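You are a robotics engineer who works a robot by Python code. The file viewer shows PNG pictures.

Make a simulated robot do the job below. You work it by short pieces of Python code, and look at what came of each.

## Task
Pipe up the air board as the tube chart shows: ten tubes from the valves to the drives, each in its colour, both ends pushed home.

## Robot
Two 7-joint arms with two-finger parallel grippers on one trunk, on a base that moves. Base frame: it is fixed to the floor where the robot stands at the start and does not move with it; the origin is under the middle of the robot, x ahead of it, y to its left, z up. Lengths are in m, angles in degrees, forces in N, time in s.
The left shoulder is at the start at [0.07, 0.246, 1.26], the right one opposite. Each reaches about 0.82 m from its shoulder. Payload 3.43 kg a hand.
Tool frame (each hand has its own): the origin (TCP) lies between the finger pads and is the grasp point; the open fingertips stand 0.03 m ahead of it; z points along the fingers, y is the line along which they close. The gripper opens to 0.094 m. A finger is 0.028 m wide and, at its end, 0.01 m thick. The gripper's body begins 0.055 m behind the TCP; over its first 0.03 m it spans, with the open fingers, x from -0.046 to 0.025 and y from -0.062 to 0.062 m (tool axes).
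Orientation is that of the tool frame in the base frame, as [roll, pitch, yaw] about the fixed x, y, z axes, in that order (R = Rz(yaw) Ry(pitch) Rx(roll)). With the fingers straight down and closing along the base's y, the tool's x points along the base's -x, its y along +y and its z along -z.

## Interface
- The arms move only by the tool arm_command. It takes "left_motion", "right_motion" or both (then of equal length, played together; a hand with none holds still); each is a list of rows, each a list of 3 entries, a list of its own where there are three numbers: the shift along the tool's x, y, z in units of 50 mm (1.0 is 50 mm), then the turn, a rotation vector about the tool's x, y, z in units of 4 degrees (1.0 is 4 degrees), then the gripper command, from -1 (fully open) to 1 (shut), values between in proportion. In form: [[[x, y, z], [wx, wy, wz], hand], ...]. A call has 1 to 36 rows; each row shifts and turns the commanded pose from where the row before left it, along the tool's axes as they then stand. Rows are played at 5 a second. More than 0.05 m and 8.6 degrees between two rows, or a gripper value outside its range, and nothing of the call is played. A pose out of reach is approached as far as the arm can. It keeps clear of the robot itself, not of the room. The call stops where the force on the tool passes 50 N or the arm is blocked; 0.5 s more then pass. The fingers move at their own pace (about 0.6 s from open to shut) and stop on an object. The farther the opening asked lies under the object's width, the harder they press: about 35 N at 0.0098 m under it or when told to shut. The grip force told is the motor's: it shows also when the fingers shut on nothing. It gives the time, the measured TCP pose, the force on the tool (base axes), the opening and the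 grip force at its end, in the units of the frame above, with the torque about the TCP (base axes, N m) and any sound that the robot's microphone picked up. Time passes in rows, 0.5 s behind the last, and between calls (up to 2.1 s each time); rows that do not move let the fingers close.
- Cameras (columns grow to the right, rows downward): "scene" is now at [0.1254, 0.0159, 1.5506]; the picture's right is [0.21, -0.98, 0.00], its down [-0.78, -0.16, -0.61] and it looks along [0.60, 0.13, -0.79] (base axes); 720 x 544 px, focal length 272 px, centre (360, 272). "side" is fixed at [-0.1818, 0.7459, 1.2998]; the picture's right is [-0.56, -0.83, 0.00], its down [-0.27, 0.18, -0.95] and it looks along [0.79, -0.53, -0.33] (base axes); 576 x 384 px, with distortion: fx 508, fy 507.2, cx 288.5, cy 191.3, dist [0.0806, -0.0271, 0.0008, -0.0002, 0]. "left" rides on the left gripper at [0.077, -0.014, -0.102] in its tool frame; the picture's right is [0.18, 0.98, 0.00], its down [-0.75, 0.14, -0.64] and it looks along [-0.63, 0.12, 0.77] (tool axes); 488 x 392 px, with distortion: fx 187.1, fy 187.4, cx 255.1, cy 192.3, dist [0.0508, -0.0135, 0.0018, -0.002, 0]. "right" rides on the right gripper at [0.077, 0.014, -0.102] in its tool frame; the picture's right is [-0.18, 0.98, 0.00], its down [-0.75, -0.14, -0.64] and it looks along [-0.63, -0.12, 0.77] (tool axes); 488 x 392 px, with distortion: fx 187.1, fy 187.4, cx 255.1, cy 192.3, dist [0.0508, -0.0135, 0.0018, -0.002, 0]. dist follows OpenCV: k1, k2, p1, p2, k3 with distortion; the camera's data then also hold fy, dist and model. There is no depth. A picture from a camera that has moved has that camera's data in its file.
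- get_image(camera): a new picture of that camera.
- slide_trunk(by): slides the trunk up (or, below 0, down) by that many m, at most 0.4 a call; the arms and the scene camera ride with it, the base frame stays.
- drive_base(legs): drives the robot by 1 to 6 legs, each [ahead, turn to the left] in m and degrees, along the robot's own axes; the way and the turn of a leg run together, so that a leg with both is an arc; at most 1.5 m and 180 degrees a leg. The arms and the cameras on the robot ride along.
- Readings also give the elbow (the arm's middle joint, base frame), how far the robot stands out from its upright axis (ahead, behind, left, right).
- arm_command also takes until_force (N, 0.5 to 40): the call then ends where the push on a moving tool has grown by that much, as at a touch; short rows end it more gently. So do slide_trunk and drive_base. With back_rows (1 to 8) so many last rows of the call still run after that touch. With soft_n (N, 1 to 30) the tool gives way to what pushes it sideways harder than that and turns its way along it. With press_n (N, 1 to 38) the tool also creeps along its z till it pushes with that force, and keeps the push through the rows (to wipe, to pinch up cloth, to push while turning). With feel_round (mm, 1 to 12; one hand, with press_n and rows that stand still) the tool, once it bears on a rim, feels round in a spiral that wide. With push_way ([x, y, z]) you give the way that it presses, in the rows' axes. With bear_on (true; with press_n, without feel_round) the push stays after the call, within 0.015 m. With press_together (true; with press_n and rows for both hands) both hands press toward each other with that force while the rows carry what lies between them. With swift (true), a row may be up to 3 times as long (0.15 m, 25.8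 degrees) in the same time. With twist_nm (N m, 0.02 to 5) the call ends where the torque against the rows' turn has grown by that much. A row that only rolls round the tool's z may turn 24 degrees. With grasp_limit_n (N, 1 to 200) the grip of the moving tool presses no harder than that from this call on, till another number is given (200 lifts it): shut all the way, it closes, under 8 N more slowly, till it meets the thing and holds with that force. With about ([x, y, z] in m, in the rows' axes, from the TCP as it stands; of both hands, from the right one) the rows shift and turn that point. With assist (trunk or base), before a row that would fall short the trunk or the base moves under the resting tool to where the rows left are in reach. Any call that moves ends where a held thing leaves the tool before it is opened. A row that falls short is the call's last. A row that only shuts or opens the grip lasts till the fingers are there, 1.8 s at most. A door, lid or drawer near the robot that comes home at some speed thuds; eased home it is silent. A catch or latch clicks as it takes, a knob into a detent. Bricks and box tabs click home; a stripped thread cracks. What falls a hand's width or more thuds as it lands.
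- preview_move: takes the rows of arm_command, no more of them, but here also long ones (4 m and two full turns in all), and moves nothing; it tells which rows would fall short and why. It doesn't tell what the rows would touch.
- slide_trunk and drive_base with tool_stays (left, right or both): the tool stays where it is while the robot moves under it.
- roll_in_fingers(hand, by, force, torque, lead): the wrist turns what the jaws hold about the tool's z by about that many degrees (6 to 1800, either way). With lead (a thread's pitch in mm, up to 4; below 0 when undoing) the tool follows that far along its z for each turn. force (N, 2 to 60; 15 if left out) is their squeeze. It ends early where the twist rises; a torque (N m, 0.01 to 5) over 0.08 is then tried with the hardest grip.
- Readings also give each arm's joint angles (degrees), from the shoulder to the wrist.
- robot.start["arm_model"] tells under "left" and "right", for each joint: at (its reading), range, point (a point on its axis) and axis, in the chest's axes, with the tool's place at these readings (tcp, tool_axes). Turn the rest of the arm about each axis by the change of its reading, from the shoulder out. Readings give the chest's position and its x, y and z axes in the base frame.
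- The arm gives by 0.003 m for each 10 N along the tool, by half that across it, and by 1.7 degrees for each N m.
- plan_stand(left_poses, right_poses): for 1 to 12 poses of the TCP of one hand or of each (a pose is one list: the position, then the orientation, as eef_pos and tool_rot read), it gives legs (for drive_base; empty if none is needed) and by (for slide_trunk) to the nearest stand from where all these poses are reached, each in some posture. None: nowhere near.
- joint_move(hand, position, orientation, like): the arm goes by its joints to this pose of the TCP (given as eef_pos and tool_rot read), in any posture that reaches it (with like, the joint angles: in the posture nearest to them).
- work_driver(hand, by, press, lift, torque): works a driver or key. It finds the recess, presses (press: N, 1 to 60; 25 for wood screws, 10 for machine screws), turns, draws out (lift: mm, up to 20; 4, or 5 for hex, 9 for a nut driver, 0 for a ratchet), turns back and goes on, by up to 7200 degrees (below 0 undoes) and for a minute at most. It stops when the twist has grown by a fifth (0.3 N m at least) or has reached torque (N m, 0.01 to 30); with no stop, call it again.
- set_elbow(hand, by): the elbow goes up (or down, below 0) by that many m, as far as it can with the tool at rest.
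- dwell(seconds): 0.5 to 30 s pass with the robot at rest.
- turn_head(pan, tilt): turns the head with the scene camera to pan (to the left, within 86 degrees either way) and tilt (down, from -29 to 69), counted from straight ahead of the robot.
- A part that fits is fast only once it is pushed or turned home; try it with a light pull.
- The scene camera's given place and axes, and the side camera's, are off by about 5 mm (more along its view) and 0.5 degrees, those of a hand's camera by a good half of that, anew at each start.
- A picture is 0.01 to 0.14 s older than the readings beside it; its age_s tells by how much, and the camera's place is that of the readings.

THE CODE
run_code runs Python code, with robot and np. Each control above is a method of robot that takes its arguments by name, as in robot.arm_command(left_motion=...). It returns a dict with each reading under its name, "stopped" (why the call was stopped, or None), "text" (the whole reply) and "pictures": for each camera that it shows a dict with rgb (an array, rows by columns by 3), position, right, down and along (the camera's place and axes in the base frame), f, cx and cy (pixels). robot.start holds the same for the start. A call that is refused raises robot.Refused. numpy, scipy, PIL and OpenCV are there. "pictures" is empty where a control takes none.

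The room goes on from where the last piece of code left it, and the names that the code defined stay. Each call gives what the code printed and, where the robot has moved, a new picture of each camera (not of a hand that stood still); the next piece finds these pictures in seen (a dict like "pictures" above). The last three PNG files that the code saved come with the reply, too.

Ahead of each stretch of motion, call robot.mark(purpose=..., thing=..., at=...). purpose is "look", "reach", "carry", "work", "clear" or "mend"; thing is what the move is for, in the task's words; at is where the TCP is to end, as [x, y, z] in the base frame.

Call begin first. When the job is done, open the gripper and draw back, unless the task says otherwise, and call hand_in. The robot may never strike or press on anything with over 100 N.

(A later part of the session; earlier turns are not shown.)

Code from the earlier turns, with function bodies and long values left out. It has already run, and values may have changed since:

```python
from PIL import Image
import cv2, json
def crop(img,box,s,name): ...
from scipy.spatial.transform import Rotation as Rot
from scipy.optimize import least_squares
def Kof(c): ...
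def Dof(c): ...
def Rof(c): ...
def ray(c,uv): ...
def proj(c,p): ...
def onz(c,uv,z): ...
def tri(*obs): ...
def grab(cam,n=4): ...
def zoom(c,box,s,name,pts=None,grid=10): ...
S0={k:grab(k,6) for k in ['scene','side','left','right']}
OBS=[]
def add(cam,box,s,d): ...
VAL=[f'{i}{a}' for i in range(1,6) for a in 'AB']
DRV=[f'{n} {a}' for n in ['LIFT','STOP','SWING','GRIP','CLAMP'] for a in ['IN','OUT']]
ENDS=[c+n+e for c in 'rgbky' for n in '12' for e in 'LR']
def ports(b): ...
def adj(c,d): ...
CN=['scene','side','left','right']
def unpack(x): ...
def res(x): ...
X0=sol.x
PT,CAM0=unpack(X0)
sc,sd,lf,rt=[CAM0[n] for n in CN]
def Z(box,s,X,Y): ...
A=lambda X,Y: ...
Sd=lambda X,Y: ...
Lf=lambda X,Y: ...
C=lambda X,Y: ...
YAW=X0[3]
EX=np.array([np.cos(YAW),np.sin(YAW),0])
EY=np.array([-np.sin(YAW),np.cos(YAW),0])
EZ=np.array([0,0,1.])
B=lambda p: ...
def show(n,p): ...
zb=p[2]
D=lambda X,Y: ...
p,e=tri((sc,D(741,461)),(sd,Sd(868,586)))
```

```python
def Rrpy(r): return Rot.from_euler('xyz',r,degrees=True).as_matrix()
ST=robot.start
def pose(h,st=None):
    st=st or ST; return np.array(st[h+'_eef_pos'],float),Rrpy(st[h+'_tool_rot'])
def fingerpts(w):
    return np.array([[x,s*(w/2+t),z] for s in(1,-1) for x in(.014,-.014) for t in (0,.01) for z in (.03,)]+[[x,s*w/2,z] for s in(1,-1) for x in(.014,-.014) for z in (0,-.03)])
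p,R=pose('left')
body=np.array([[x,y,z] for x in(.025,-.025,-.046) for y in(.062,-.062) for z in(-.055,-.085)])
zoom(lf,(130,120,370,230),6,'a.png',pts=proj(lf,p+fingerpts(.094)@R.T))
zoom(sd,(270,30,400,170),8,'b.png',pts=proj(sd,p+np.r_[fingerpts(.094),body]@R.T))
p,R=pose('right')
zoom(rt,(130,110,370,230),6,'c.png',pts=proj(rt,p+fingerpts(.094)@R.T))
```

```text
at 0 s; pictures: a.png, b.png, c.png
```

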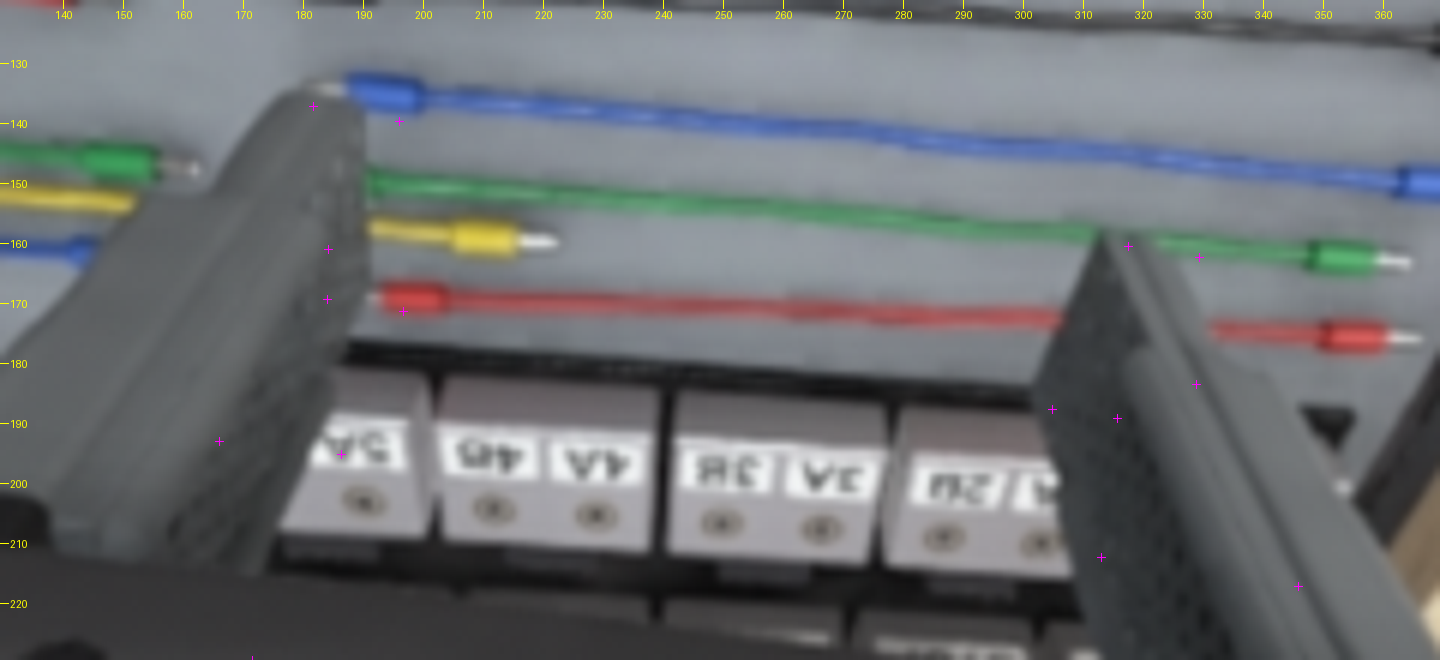

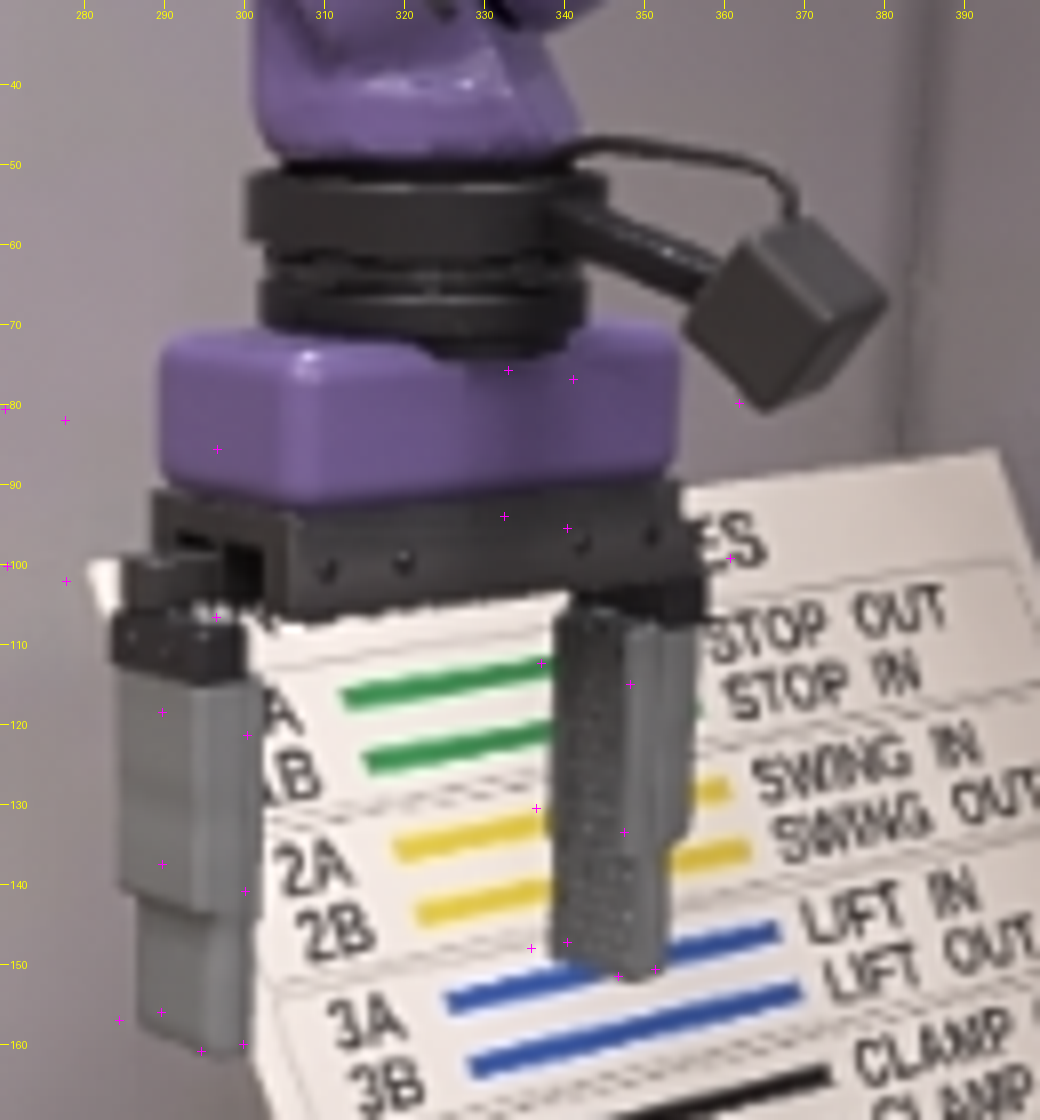

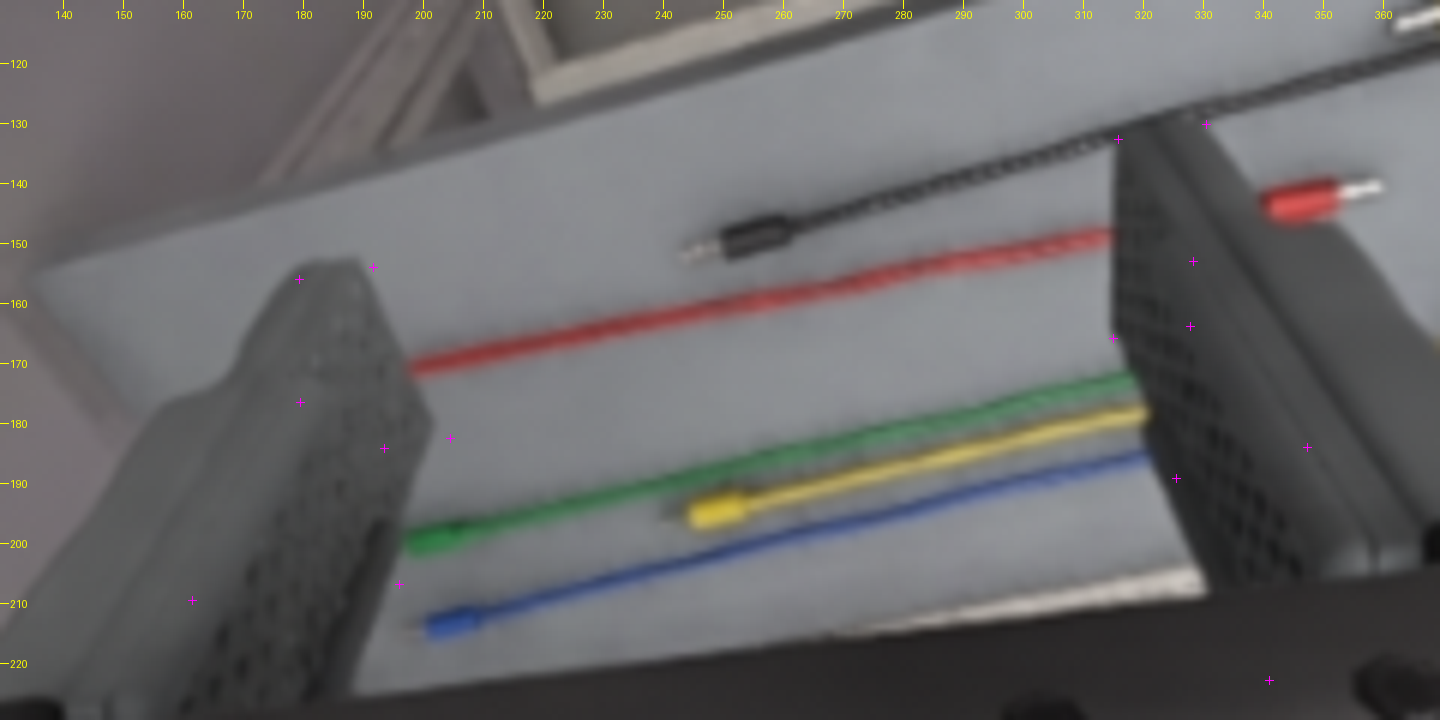

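```python
FOBS=[('left',(.014,.047,.03),Z((130,120),6,1103,231)),('left',(-.014,.047,.03),Z((130,120),6,1031,392)),('left',(.014,-.047,.03),Z((130,120),6,362,100)),('left',(-.014,-.047,.03),Z((130,120),6,373,290)),
('right',(.014,-.047,.03),Z((130,110),6,357,257)),('right',(-.014,-.047,.03),Z((130,110),6,434,418)),('right',(.014,.047,.03),Z((130,110),6,1119,125)),('right',(-.014,.047,.03),Z((130,110),6,1111,328))]
def res2(x):
    r=list(res(x));pts,cams=unpack(x)
    for h,q,uv in FOBS:
        p,R=pose(h); r+=list((proj(cams[h],p+R@np.array(q))-uv)/.8)
    return np.array(r)
sol=least_squares(res2,X0,x_scale=.01);X0=sol.x;PT,CAM0=unpack(X0)
print(X0[:10],np.degrees(X0[3]),np.sqrt(np.mean(sol.fun**2)));print(X0[50:].reshape(4,6));print(sol.fun[-16:]*.8)
cov=np.linalg.inv(sol.jac.T@sol.jac);print(np.sqrt(np.diag(cov))[:10])
AM=robot.start['arm_model']
def rotm(a,t):
    K=np.array([[0,-a[2],a[1]],[a[2],0,-a[0]],[-a[1],a[0],0]]);return np.eye(3)+np.sin(t)*K+(1-np.cos(t))*K@K
AMn={h:dict(at=np.array(m['at']),rng=np.array(m['range']),pt=np.array(m['point']),ax=np.array(m['axis'])/np.linalg.norm(m['axis'],axis=1)[:,None],tcp=np.array(m['tcp']),R=np.array(m['tool_axes']).T) for h,m in AM.items()}
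def fk(h,q):
    m=AMn[h];R=np.eye(3);t=np.zeros(3);P=[];Ax=[]
    for i in range(7):
        P.append(R@m['pt'][i]+t);Ax.append(R@m['ax'][i])
        r=rotm(m['ax'][i],np.radians(q[i]-m['at'][i]));t=t+R@(m['pt'][i]-r@m['pt'][i]);R=R@r
    return R@m['tcp']+t,R@m['R'],np.array(P),np.array(Ax)
def ik(h,p,R,q0,it=60,null=.0):
    m=AMn[h];q=np.array(q0,float);mid=m['rng'].mean(1);half=(m['rng'][:,1]-m['rng'][:,0])/2
    for k in range(it):
        pp,RR,P,Ax=fk(h,q);e=np.r_[p-pp,.2*Rot.from_matrix(R@RR.T).as_rotvec()]
        if np.linalg.norm(e)<2e-4 and (null==0 or k>12): break
        J=np.vstack([np.cross(Ax,pp-P).T,.2*Ax.T]);Ji=J.T@np.linalg.inv(J@J.T+1e-4*np.eye(6))
        dq=Ji@e
        if null and k<10: dq+=(np.eye(7)-Ji@J)@(-null*((q-mid)/half)**5)
        dq=np.degrees(dq);dq*=min(1,20/max(abs(dq).max(),1e-9));q=np.clip(q+dq,m['rng'][:,0],m['rng'][:,1])
    return q,np.linalg.norm(e)
TH=np.radians(57)
def W(u,v,z): return EX*u+EY*v+EZ*z
def Rpick(s,th=TH):
    s=np.array(s,float);s/=np.linalg.norm(s)
    up=EZ-s*(s@EZ);up/=np.linalg.norm(up)
    z=s*np.sin(th)-up*np.cos(th);x=s*np.cos(th)+up*np.sin(th);return np.array([x,np.cross(z,x),z]).T
def Rins(az,th=TH):
    l=EX*np.cos(np.radians(az))+EY*np.sin(np.radians(az))
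    z=-EZ*np.sin(th)-l*np.cos(th);x=-EZ*np.cos(th)+l*np.sin(th);return np.array([x,np.cross(z,x),z]).T
rng=np.random.default_rng(0)
def best(h,p,R,chest,n=14):
    c,Rc=chest;out=[]
    for i in range(n):
        q0=AMn[h]['at'].copy()
        if i: q0[4:]=rng.uniform(-150,150,3);q0[:3]+=rng.uniform(-60,10,3)
        q,e=ik(h,Rc.T@(p-c),Rc.T@R,q0,null=.3)
        if e<1e-3: out.append((np.min(np.minimum(q-AMn[h]['rng'][:,0],AMn[h]['rng'][:,1]-q)),q))
    o={}
    for m,q in sorted(out,key=lambda t:t[0]): o[q[5]>0]=(round(m),np.round(q))
    return o
chest=(W(.25,.17,1.26),np.array([EX,EY,EZ]).T)
for h,n,p,R in [('right','k1L',PT['k1L'],Rpick(EY)),('right','b2L',PT['b2L'],Rpick(EY)),('right','k1R',PT['k1R'],Rpick(-EY)),('right','b2R',PT['b2R'],Rpick(-EY)),('left','k1L',PT['k1L'],Rpick(EY)),('left','k1R',PT['k1R'],Rpick(-EY)),
   ('right','4A',PT['4A']+.03*EZ,Rins(180)),('right','1A',PT['1A']+.03*EZ,Rins(200)),('right','5B',PT['5B']+.03*EZ,Rins(180)),('left','CO',PT['CLAMP OUT']+.03*EZ,Rins(125)),('left','LI',PT['LIFT IN']+.03*EZ,Rins(135)),('left','4A',PT['4A']+.03*EZ,Rins(180))]:
    print(h,n,best(h,p-.02*R[:,2],R,chest))
```

```text
[ 0.7017  0.3142  0.886   0.0998  0.0942  0.0421  0.1297 -0.0001  0.9059  0.8534] 5.720677666030191 0.5546043524183746
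[[ 0.0024 -0.0005 -0.0066  0.0082 -0.0045 -0.0064]
 [-0.0052 -0.0016 -0.0018  0.0016  0.0045 -0.0005]
 [ 0.005   0.0002  0.0013 -0.0029  0.0018  0.0003]
 [ 0.0006  0.0021  0.004  -0.0005  0.0013 -0.0044]]
[ 0.3807 -0.419   0.0461  0.542   0.3785 -0.2441 -0.1387  0.6178  0.1723 -0.7837  0.6921  1.6241 -0.6034 -0.3583 -0.2691 -0.2546]
[0.0015 0.0009 0.0013 0.0026 0.0003 0.0003 0.0007 0.0004 0.0014 0.0012]
right k1L {np.False_: (8, array([  59.,   -5.,   66.,   85., -156.,  -19., -130.])), np.True_: (21, array([51., -2., 74., 85., 25., 23., 17.]))}
right b2L {np.True_: (28, array([  57.,   69.,   79.,  100.,  136.,   47., -124.])), np.False_: (44, array([ 79.,  64.,  52., 100.,  -2., -43.,  67.]))}
right k1R {np.True_: (15, array([ 72.,  -8.,  54.,  87.,  27., 147., 136.])), np.False_: (10, array([  78.,  -13.,   48.,   87.,  -36., -134.,   64.]))}
right b2R {np.False_: (47, array([  92.,   58.,   33.,   97., -105., -100.,    5.])), np.True_: (47, array([ 66.,  68.,  69.,  97.,  -6., 112., 107.]))}
left k1L {np.False_: (27, array([  83.,   22.,   39.,  117.,  -63., -129.,   64.])), np.True_: (22, array([ 76.,  29.,  46., 117.,   9., 142., 139.]))}
left k1R {np.False_: (30, array([ 83.,  19.,  41., 114., 130., -21., -51.])), np.True_: (30, array([ 63.,  34.,  62., 114.,  12.,  10.,  33.]))}
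right 4A {np.True_: (37, array([ 87.,  17.,  65., 107.,  19.,  85., -98.]))}
right 1A {}
right 5B {np.True_: (22, array([  89.,   44.,   61.,  122.,   14.,   77., -104.])), np.False_: (22, array([  95.,   41.,   54.,  122., -122.,  -73.,  123.]))}
left CO {np.True_: (8, array([101., -13.,  38.,  59., 136.,  25., 164.])), np.False_: (18, array([ 93.,  -5.,  56.,  59., -62., -34.,  13.]))}
left LI {np.True_: (35, array([110.,  49.,  35.,  87., 129.,  28., 130.])), np.False_: (57, array([102.,  55.,  49.,  87., -51., -34., -25.]))}
left 4A {np.True_: (35, array([ 96.,  12.,  56., 107.,  28.,  77., -89.])), np.False_: (27, array([ 106.,    4.,   47.,  107., -107.,  -67.,  139.]))}
at 0 s; pictures: none, as the robot has not moved
```

```python
YAW=X0[3]; EX=np.array([np.cos(YAW),np.sin(YAW),0]);EY=np.array([-np.sin(YAW),np.cos(YAW),0])
def simlegs(legs,x=0,y=0,h=0):
    for d,t in legs:
        for i in range(100):
            h+=np.radians(t)/200;x+=d/100*np.cos(h);y+=d/100*np.sin(h);h+=np.radians(t)/200
    return np.array([x,y,np.degrees(h)])
goal=W(.245,.17,0)
s=least_squares(lambda x:(simlegs([[.04,x[0]],[x[1],0],[.04,5.7-x[0]]])-goal)[:2],[42,.23]).x
legs=[[.04,float(s[0])],[float(s[1]),0],[.04,float(5.7-s[0])]];print(legs,goal)
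robot.mark(purpose='reach',thing='air board',at=[0.66,0.49,1.12])
ST=robot.drive_base(legs=legs);print(ST['text'])
ST=robot.turn_head(pan=0,tilt=58);print(ST['head pan, tilt'])
```

```text
[[0.04, 46.001537837190945], [0.22419624372647814, 0], [0.04, -40.30153783719094]] [0.2268 0.1936 0.    ]
clock: 6.5
left_eef_pos: [0.6562, 0.4872, 1.1222]
left_tool_rot: [-180.0, 0.1, -174.9]
left_force: [0.2, 0.1, -0.1]
left_wrist_torque: [-0.01, 0.02, 0.05]
left_gripper_width: 0.0939
left_finger_force: 0.0
left_joint angles: [157.1, 30.8, 15.7, 115.1, -24.6, -65.5, 49.0]
left_elbow: [0.3873, 0.598, 1.4811]
right_eef_pos: [0.6424, 0.1047, 1.1201]
right_tool_rot: [-180.0, 0.1, -175.0]
right_force: [-0.5, 0.0, 0.5]
right_wrist_torque: [0.03, 0.0, 0.01]
right_gripper_width: 0.0939
right_finger_force: 0.1
right_joint angles: [144.9, 29.6, 42.1, 121.0, 108.1, 70.5, -138.8]
right_elbow: [0.4977, -0.1585, 1.4611]
trunk travel left (down, up): [-0.84, 0.0]
robot x, y, heading: [0.2292, 0.1909, 4.9]
stands out: [0.513, 0.272, 0.462, 0.447]
chest position: [0.2283, 0.1918, 1.2607]
chest axes: [[0.9962, 0.0867, 0.0], [-0.0867, 0.9962, -0.0003], [0.0, 0.0003, 1.0]]
head pan, tilt: [12.0, 52.4]
[0.1, 58.0]
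at 8 s; pictures: scene, right, left, side
```

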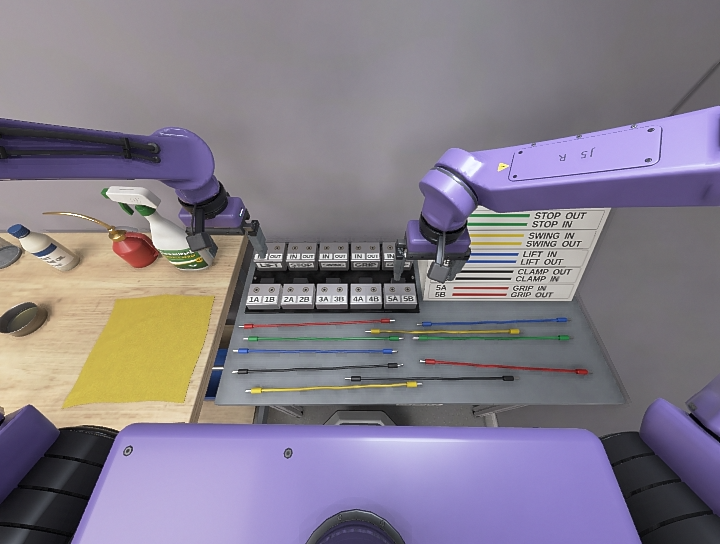

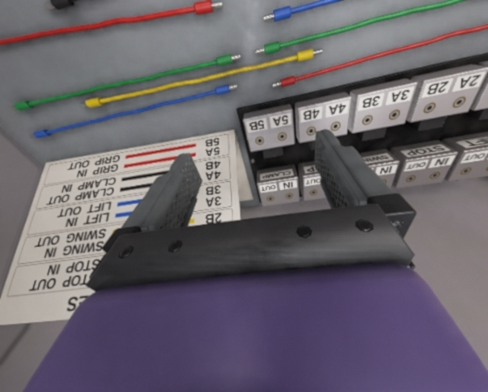

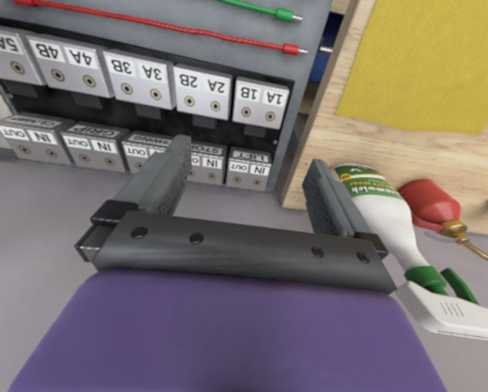

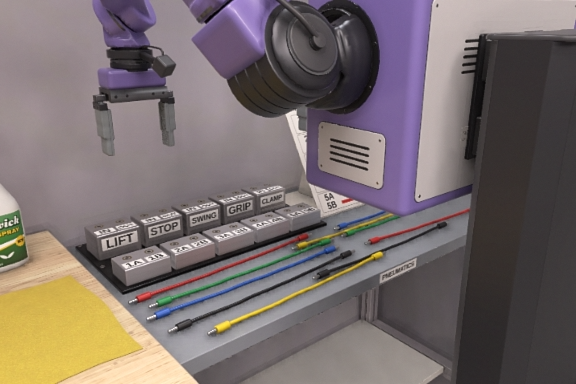

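```python
DC={n:X0[50+6*i:56+6*i].copy() for i,n in enumerate(CN)}
S1={k:grab(k,5) for k in CN}
def cam(n,c): return adj(c,DC[n])
def rect(c,o,e1,e2,n1,n2,res_):
    a=(np.arange(n1)-(n1-1)/2)*res_;b=(np.arange(n2)-(n2-1)/2)*res_
    P=o+a[None,:,None]*e1+b[:,None,None]*e2
    uv=proj(c,P.reshape(-1,3)).reshape(n2,n1,2).astype(np.float32)
    return cv2.remap(c['rgb'],uv[...,0],uv[...,1],cv2.INTER_CUBIC)
def tiles(ims,ncol,name):
    h,w=ims[0].shape[:2];nr=-(-len(ims)//ncol);T=np.zeros((nr*(h+2),ncol*(w+2),3),np.uint8)
    for i,m in enumerate(ims): T[(i//ncol)*(h+2):(i//ncol)*(h+2)+h,(i%ncol)*(w+2):(i%ncol)*(w+2)+w]=m
    Image.fromarray(T).save(name)
ims=[]
for n in ['left','right','scene']:
    for k in VAL+DRV:
        m=rect(cam(n,S1[n]),PT[k],-EY,-EX,141,141,.0002).copy();m[70,66:75]=(255,0,255);m[66:75,70]=(255,0,255);ims.append(m)
tiles(ims,10,'a.png')
zoom(S1['left'],(0,0,330,200),4.8,'b.png')
```

```text
at 8 s; pictures: a.png, b.png
```

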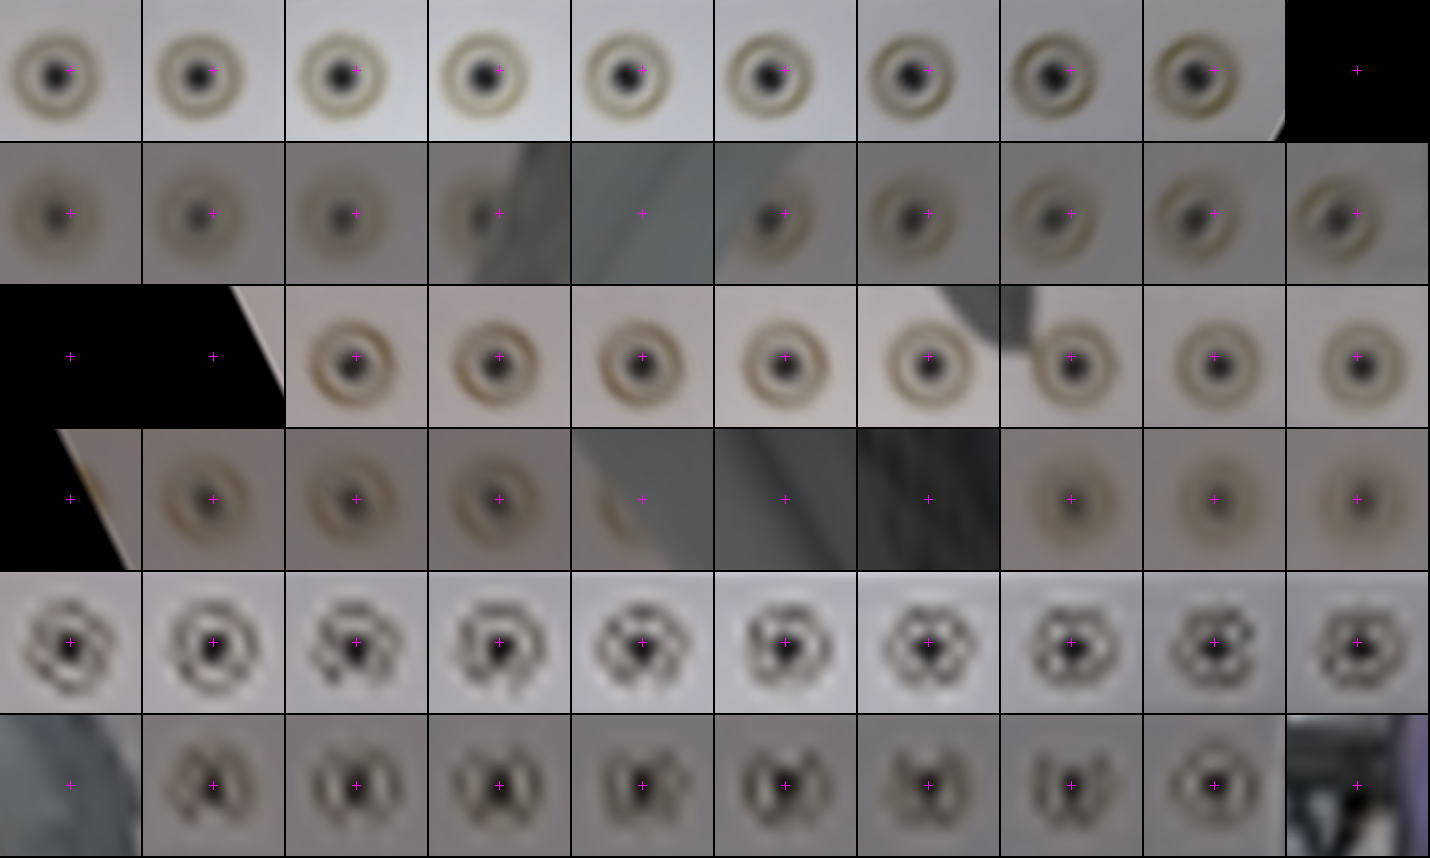

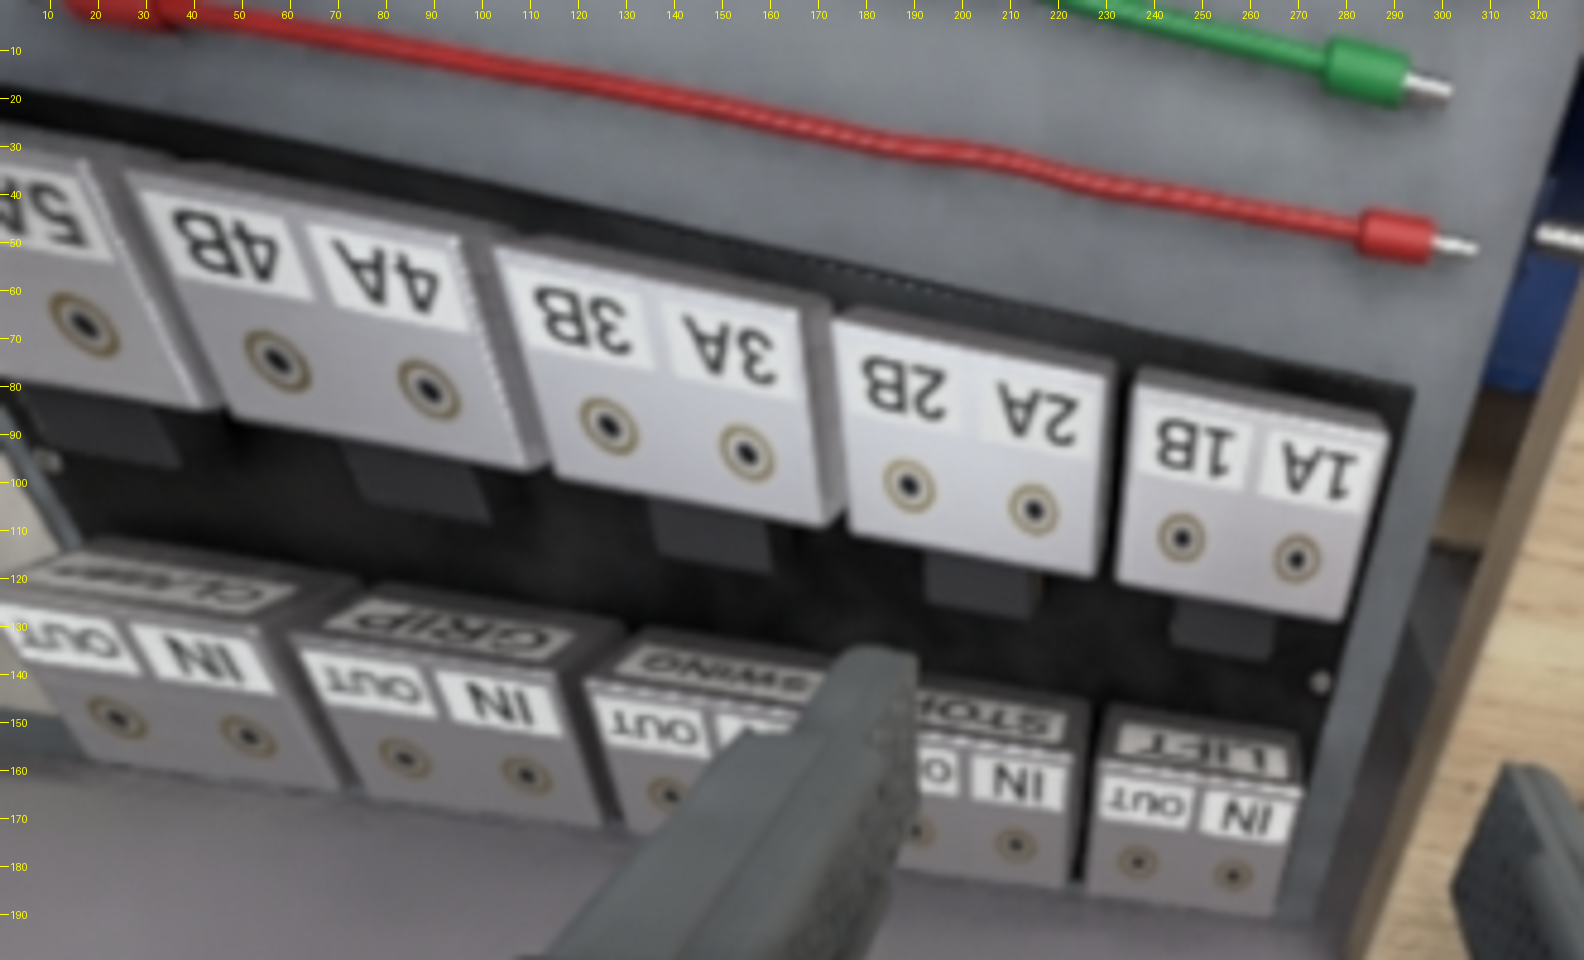

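```python
from scipy.ndimage import gaussian_filter, map_coordinates
yy,xx=np.mgrid[-47:48,-47:48]*.2; rr=np.hypot(xx,yy)
TPL=gaussian_filter(np.where(rr<2.7,0.1,np.where((rr>6)&(rr<8.6),.55,.8)),4).astype(np.float32)
def findport(c,p,win=7,ex=None,ey=None):
    n=95+int(win/.2)*2
    m=rect(c,p,-EY,-EX,n,n,.0002).astype(np.float32);g=m[...,2]*.6+m[...,1]*.4
    s=cv2.matchTemplate(g,TPL,cv2.TM_CCOEFF_NORMED);j,i=np.unravel_index(s.argmax(),s.shape)
    if min(i,j)==0 or max(i,j)==s.shape[0]-1 or (g<1).any(): return None,0
    di=.5*(s[j,i-1]-s[j,i+1])/(s[j,i-1]-2*s[j,i]+s[j,i+1]);dj=.5*(s[j-1,i]-s[j+1,i])/(s[j-1,i]-2*s[j,i]+s[j+1,i])
    h=(s.shape[0]-1)/2
    return p-EY*(i+di-h)*.0002-EX*(j+dj-h)*.0002,s.max()
VIEWS=[]  # (camera name, raw camera, {point: uv}, sigma px)
for n in CN: VIEWS.append((n,{k:v for k,v in S0[n].items() if k!='rgb'},{k:uv for c,k,uv in OBS if c==n},.35))
def addview(n,c,keys=None,thr=.8,sig=.25,win=7,quiet=False):
    d={};cc=cam(n,c)
    for k in keys or VAL+DRV:
        if (PT[k]-cc['position'])@cc['along']<.03: continue
        uv=proj(cc,PT[k])
        if not(8<uv[0]<c['rgb'].shape[1]-8 and 8<uv[1]<c['rgb'].shape[0]-8): continue
        q,s=findport(cc,PT[k],win)
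        if s>thr:
            d[k]=proj(cc,q)
            if not quiet: print(n,k,np.round(B(q-PT[k])[:2]*1e3,1),round(float(s),2))
    if d: VIEWS.append((n,{k:v for k,v in c.items() if k!='rgb'},d,sig))
    return d
for n in ['left','right','scene']: d=addview(n,S1[n],thr=.8 if n!='scene' else .75,quiet=True);print(n,list(d))
FCAM={h:({k:v for k,v in S0[h].items() if k!='rgb'},pose(h,robot.start)) for h in('left','right')}
def fastproj(c,d,P,dw=None):
    R0=Rof(c);R=R0@Rot.from_rotvec(d[3:]).as_matrix();o=np.array(c['position'])+R0@d[:3]
    if dw is not None: R=Rot.from_rotvec(dw[3:]).as_matrix()@R;o=o+dw[:3]
    q=(P-o)@R;x=q[:,0]/q[:,2];y=q[:,1]/q[:,2];k1,k2,p1,p2,k3=Dof(c);r2=x*x+y*y;f=1+k1*r2+k2*r2*r2
    return np.c_[c['f']*(x*f+2*p1*x*y+p2*(r2+2*x*x))+c['cx'],c.get('fy',c['f'])*(y*f+p1*(r2+2*y*y)+2*p2*x*y)+c['cy']]
EXTRA=[]
def bundle():
    global X0,PT,DC,VW
    nv=len(VIEWS)
    def f(x):
        pts=ports(x[:9])
        for i,e in enumerate(ENDS): pts[e]=np.array([x[10+2*i],x[11+2*i],x[9]])
        dc={n:x[50+6*i:56+6*i] for i,n in enumerate(CN)};r=[]
        for j,(n,c,d,sig) in enumerate(VIEWS):
            dw=x[74+6*j:80+6*j]
            r.append(((fastproj(c,dc[n],np.array([pts[k] for k in d]),dw)-np.array(list(d.values())))/sig).ravel())
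            r.append(dw/np.array([.0006]*3+[.0012]*3)*(30 if n=='side' else 1))
        for i,n in enumerate(CN): r.append(dc[n]/((1 if i<2 else .55)*np.array([.004,.004,.007,.007,.007,.007])))
        for h,q,uv in FOBS:
            c,(p,R)=FCAM[h]; r.append((fastproj(c,dc[h],(p+R@np.array(q))[None])[0]-uv)/.8)
        for fn in EXTRA: r.append(np.atleast_1d(fn(pts,x)))
        return np.concatenate(r)
    s=least_squares(f,np.r_[X0[:74],np.zeros(6*nv)],x_scale=.01,loss='soft_l1',f_scale=2)
    X0=s.x[:74];VW=s.x[74:].reshape(-1,6);PT=ports(X0[:9])
    for i,e in enumerate(ENDS): PT[e]=np.array([X0[10+2*i],X0[11+2*i],X0[9]])
    DC={n:X0[50+6*i:56+6*i].copy() for i,n in enumerate(CN)}
    print('board',X0[:10],np.degrees(X0[3]).round(2),'rms',np.sqrt(np.mean(s.fun**2)).round(2),'sd',np.sqrt(np.diag(np.linalg.inv(s.jac.T@s.jac)))[:10]*1e3)
bundle();print(X0[50:].reshape(4,6));print(VW*1e3)
YAW=X0[3]; EX=np.array([np.cos(YAW),np.sin(YAW),0]);EY=np.array([-np.sin(YAW),np.cos(YAW),0])
ims=[]
for n,k in [('left','r1L'),('left','g1L'),('right','r1R'),('right','g1R'),('right','b2L'),('right','g2L'),('right','y2L'),('right','r2L')]:
    m=rect(cam(n,S1[n]),PT[k],-EY,-EX,351,151,.0002).copy();m[75,::25]=(255,0,255);m[::25,175]=(255,0,255);m[73:78,::25]=(255,0,255);m[::25,173:178]=(255,0,255);ims.append(m)
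tiles(ims,4,'a.png')
```

```text
left ['1A', '1B', '2A', '2B', '3A', '3B', '4A', '4B', 'LIFT OUT', 'STOP IN', 'GRIP IN', 'GRIP OUT', 'CLAMP IN', 'CLAMP OUT']
right ['2A', '2B', '3A', '3B', '4A', '4B', '5A', '5B', 'LIFT OUT', 'STOP IN', 'STOP OUT']
scene ['1A', '1B', '2A', '2B', '3A', '3B', '4A', '4B', '5A', '5B', 'LIFT OUT', 'STOP IN', 'STOP OUT', 'SWING OUT', 'CLAMP IN']
board [ 0.7003  0.3147  0.8861  0.1012  0.0943  0.0422  0.1303 -0.      0.9061  0.8535] 5.8 rms 0.48 sd [0.8942 0.6539 1.1933 1.7597 0.22   0.161  0.4107 0.2059 1.28   1.1602]
[[ 0.0024 -0.0003 -0.0072  0.0081 -0.0051 -0.0075]
 [-0.0027 -0.0017 -0.0035  0.0015  0.0025 -0.001 ]
 [ 0.0049  0.0005  0.0007 -0.0013  0.0018 -0.0013]
 [ 0.0006  0.0017  0.0046 -0.0013  0.0021 -0.0055]]
[[-0.1284 -0.1519  0.0417 -0.1512 -0.0186  0.0959]
 [ 0.      0.0001  0.     -0.0001 -0.     -0.0001]
 [-0.2934  0.1501 -0.2253  0.7711  0.2584  0.2511]
 [-0.4798 -0.0761  0.3212  0.2922  0.246   0.3224]
 [ 0.1464 -1.0429  0.1771 -1.3106 -0.3145 -0.3096]
 [ 0.64    0.9171 -0.3486 -0.0272 -0.3095  0.2307]
 [ 0.1259  0.0813 -0.0135  0.1774 -0.2046  0.129 ]]
at 8 s; pictures: a.png
```

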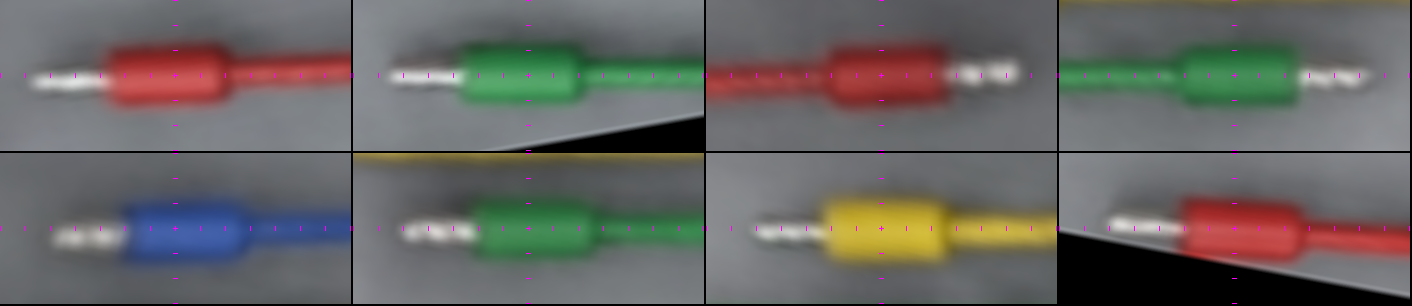

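```python
from scipy.spatial.transform import Slerp
TH=np.radians(60)
def Rpick(s,th=None):
    th=TH if th is None else th
    s=np.array(s,float);s/=np.linalg.norm(s);up=EZ-s*(s@EZ);up/=np.linalg.norm(up)
    z=s*np.sin(th)-up*np.cos(th);x=s*np.cos(th)+up*np.sin(th);return np.array([x,np.cross(z,x),z]).T
def Rins(az,th=None):
    th=TH if th is None else th
    l=EX*np.cos(np.radians(az))+EY*np.sin(np.radians(az))
    z=-EZ*np.sin(th)-l*np.cos(th);x=-EZ*np.cos(th)+l*np.sin(th);return np.array([x,np.cross(z,x),z]).T
AX=np.array([np.cos(TH),0,np.sin(TH)]);NX=np.array([np.sin(TH),0,-np.cos(TH)])
C1=np.array([-.014,0,.03]);C2=np.array([.014,0,.03])
GP=AX*(C2@AX+.002-.012)+NX*(C1@NX+.0055)   # sleeve centre in the tool frame
print('GP',GP)
gw=lambda w:float(np.clip(1-2*w/.094,-1,1))
GR={'left':-1.,'right':-1.}
def dense(p0,R0,g0,wps,pt,v=.2,w=38,dt=.02):
    P=[p0+R0@pt];Q=[Rot.from_matrix(R0)];G=[g0]
    for wp in wps:
        p1=np.array(wp[0],float);r1=Rot.from_matrix(wp[1]);g1=G[-1] if len(wp)<3 or wp[2] is None else wp[2];vv=wp[3] if len(wp)>3 else v
        pa,ra,ga=P[-1],Q[-1],G[-1];rv=(ra.inv()*r1).as_rotvec()
        dtcp=np.linalg.norm((p1-wp[1]@pt)-(pa-ra.as_matrix()@pt))
        n=max(1,int(np.ceil(max(np.linalg.norm(p1-pa)/vv,dtcp/vv,np.degrees(np.linalg.norm(rv))/w)/dt)))
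        for i in range(1,n+1): P.append(pa+(p1-pa)*i/n);Q.append(ra*Rot.from_rotvec(rv*i/n));G.append(ga+(g1-ga)*i/n)
    q=np.array([r.as_quat() for r in Q])
    for i in range(1,len(q)):
        if q[i]@q[i-1]<0:q[i]*=-1
    return np.c_[np.array(P),q,np.array(G)]
def sample(D,pt,n=None,sm=20):
    D=np.r_[np.repeat(D[:1],sm,0),D,np.repeat(D[-1:],sm,0)]
    D=np.array([np.convolve(D[:,j],np.ones(sm+1)/(sm+1),'valid') for j in range(8)]).T
    n=n or int(np.ceil((len(D)-1)/10));t=np.linspace(0,len(D)-1,n+1)
    D=np.array([np.interp(t,np.arange(len(D)),D[:,j]) for j in range(8)]).T
    R=Rot.from_quat(D[:,3:7]).as_matrix();return [(D[i,:3]-R[i]@pt,R[i],D[i,7]) for i in range(n+1)]
def torows(L):
    return [[(a[1].T@(b[0]-a[0])/.05).tolist(),(np.degrees(Rot.from_matrix(a[1].T@b[1]).as_rotvec())/4).tolist(),float(np.clip(b[2],-1,1))] for a,b in zip(L[:-1],L[1:])]
def plan(h,wps,pt=None,n=None,start=None,sm=20,**k):
    pt=GP if pt is None else pt;p0,R0=start or pose(h)
    return sample(dense(p0,R0,GR[h],wps,pt,**k),pt,n,sm)
ZT=.8475
def boxpts(x,y,z): return [[a,b,c] for a in np.linspace(*x,3) for b in np.linspace(*y,5) for c in np.linspace(*z,2)]
def sph(c,r): return [np.array(c)+r*np.array(d)/np.linalg.norm(d) for d in [(a,b,e) for a in(-1,0,1) for b in(-1,0,1) for e in(-1,0,1) if (a,b,e)!=(0,0,0)]]
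def handpts(h): return np.array(boxpts((-.025,.025),(-.064,.064),(-.055,-.108))+[[-.046,0,-.06],[-.046,0,-.085]]+sph((0,0,-.125),.037)+sph((0,0,-.19),.062)+sph((.087,-.016 if h=='left' else .016,-.114),.022))
def boxd(P,lo,hi): d=np.maximum(np.maximum(np.array(lo)-P,P-np.array(hi)),0);return np.linalg.norm(d,axis=1)
def clearance(P):
    P=np.c_[P@EX,P@EY,P[:,2]];o={}
    o['table']=boxd(P,(.444,-.46,0),(.92,.5,ZT));o['bench']=boxd(P,(.28,.52,0),(.92,2,.9));o['wall']=.92-P[:,0];o['rwall']=P[:,1]+.47
    o['valves']=boxd(P,(.685,.005,0),(.75,.475,.887));o['drives']=boxd(P,(.81,.005,0),(.875,.475,.907))
    o['bottle']=np.minimum(boxd(P,(.785,.585,0),(.85,.69,1.05)),boxd(P,(.79,.595,0),(.85,.72,1.17)))
    t=np.clip(((P[:,0]-.705)*.15+(P[:,2]-.85)*.262)/(.15**2+.262**2),0,1)
    o['chart']=np.sqrt((P[:,0]-.705-.15*t)**2+(P[:,2]-.85-.262*t)**2+np.maximum(P[:,1]+.014,0)**2)
    return {k:v.min() for k,v in o.items()}
def check(h,L,lim=.03):
    o={}
    for i,(p,R,g) in enumerate(L):
        for k,v in clearance(p+handpts(h)@R.T).items():
            if v<lim and v<o.get(k,(9,))[0]:o[k]=(round(float(v),3),i)
    return o
def simq(h,L,q0=None):
    q=np.array(q0 if q0 is not None else ST[h+'_joint angles'],float);c=np.array(ST['chest position']);Rc=np.array(ST['chest axes']).T;out=[]
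    for p,R,g in L:
        q,e=ik(h,Rc.T@(p-c),Rc.T@R,q,null=.1,it=25);out.append(np.r_[q,e*1e3])
    return np.array(out)
def coarse(L):
    k=int(np.ceil((len(L)-1)/36));M=L[::k]
    if M[-1] is not L[-1]: M=M+[L[-1]]
    return M
def prev(h,L):
    r=robot.preview_move(**{h+'_motion':torows(coarse(L))});return r['text']
def brief(r,hs=('left','right')):
    if r['stopped']: print('STOPPED:',r['stopped'])
    for l in r['text'].split('\n'):
        if not any(l.startswith(s) for s in('left_','right_','clock','trunk','robot x','stands','chest','head')): print('  |',l)
    for h in hs: print(h,'t',r['clock'],'tcp',B(np.array(r[h+'_eef_pos'])),'F',r[h+'_force'],'w',r[h+'_gripper_width'],r[h+'_finger_force'],'q',r[h+'_joint angles'],'chest z',r['chest position'][2])
def run(Ls,quiet=False,**kw):
    global ST
    rows={h:torows(L) for h,L in Ls.items()};n=max(len(r) for r in rows.values())
    for h in rows: rows[h]+=[[[0,0,0],[0,0,0],rows[h][-1][2]]]*(n-len(rows[h]))
    for i in range(0,n,36):
        ST=robot.arm_command(**{h+'_motion':r[i:i+36] for h,r in rows.items()},**kw)
        for h in rows: GR[h]=rows[h][min(i+35,n-1)][2]
        if ST['stopped']: break
    if not quiet: brief(ST,list(Ls))
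    for h,L in Ls.items():
        p,R=pose(h);e=p-L[-1][0]
        if not quiet: print('  err mm',B(e)*1e3,'deg',np.degrees(Rot.from_matrix(R@L[-1][1].T).as_rotvec()).round(2))
    return ST
s=PT['k1L']-PT['k1R'];R=Rpick(EY)
L=plan('left',[(PT['k1L']+.04*EZ,R,gw(.032))])
print(len(L),check('left',L));print(simq('left',L)[::3].round(0));print(prev('left',L))
```

```text
GP [-0.0072  0.      0.0307]
17 {}
[[ 156.   34.   17.  115.  -27.  -67.   52.    0.]
 [ 148.   38.   25.  117.  -34.  -79.   54.    0.]
 [ 138.   36.   30.  120.  -40.  -89.   53.    0.]
 [ 128.   27.   31.  123.  -46.  -94.   51.    0.]
 [ 117.   15.   30.  125.  -51.  -97.   51.    0.]
 [ 105.    3.   27.  123.  -54. -102.   53.    0.]]
every row is in reach
at 8 s; pictures: scene, side
```

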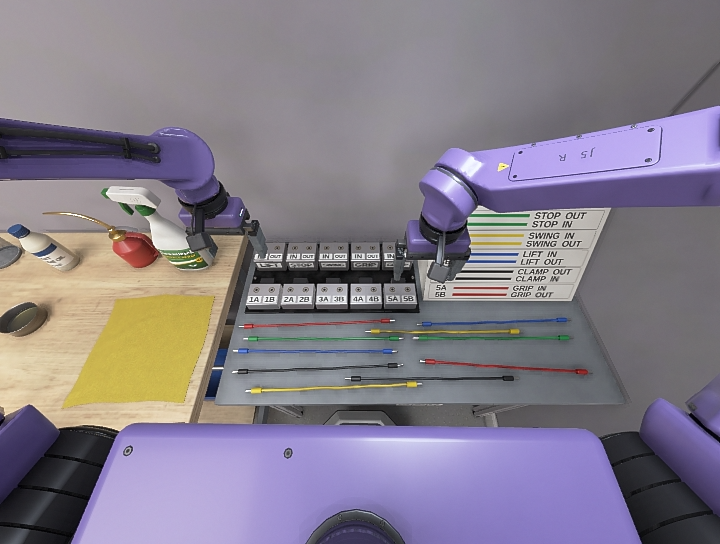

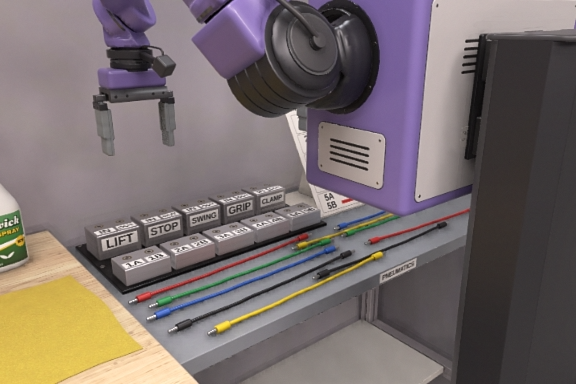

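```python
def tcp_of(g,R): return (np.array(g)-R@GP).round(4).tolist()
R=Rpick(EY)
robot.mark(purpose='reach',thing='black tube, left end',at=tcp_of(PT['k1L'],R))
L=plan('left',[(PT['k1L']+.03*EZ,R,gw(.03))])
run({'left':L})
c=grab('left',3);cc=cam('left',c)
m=rect(cc,PT['k1L'],-EY,-EX,601,301,.0002).copy();m[150,::25]=(255,0,255);m[::25,300]=(255,0,255);m[148:153,::25]=(255,0,255);m[::25,298:303]=(255,0,255)
Image.fromarray(m).save('a.png')
zoom(c,(180,90,330,230),6,'b.png')
```

```text
| left joints allow a turn about the tool's z of: [260.0, -50.0]
left t 11.3 tcp [0.5175 0.4289 0.9043] F [-0.5, 0.1, 0.0] w 0.0307 0.1 q [106.4, -10.3, 21.8, 121.0, -52.5, -88.4, 45.3] chest z 1.2604
  err mm [-0.2261 -1.7761 -0.8546] deg [ 0.4  -0.01  0.02]
at 11 s; pictures: scene, left, side, a.png, b.png
```

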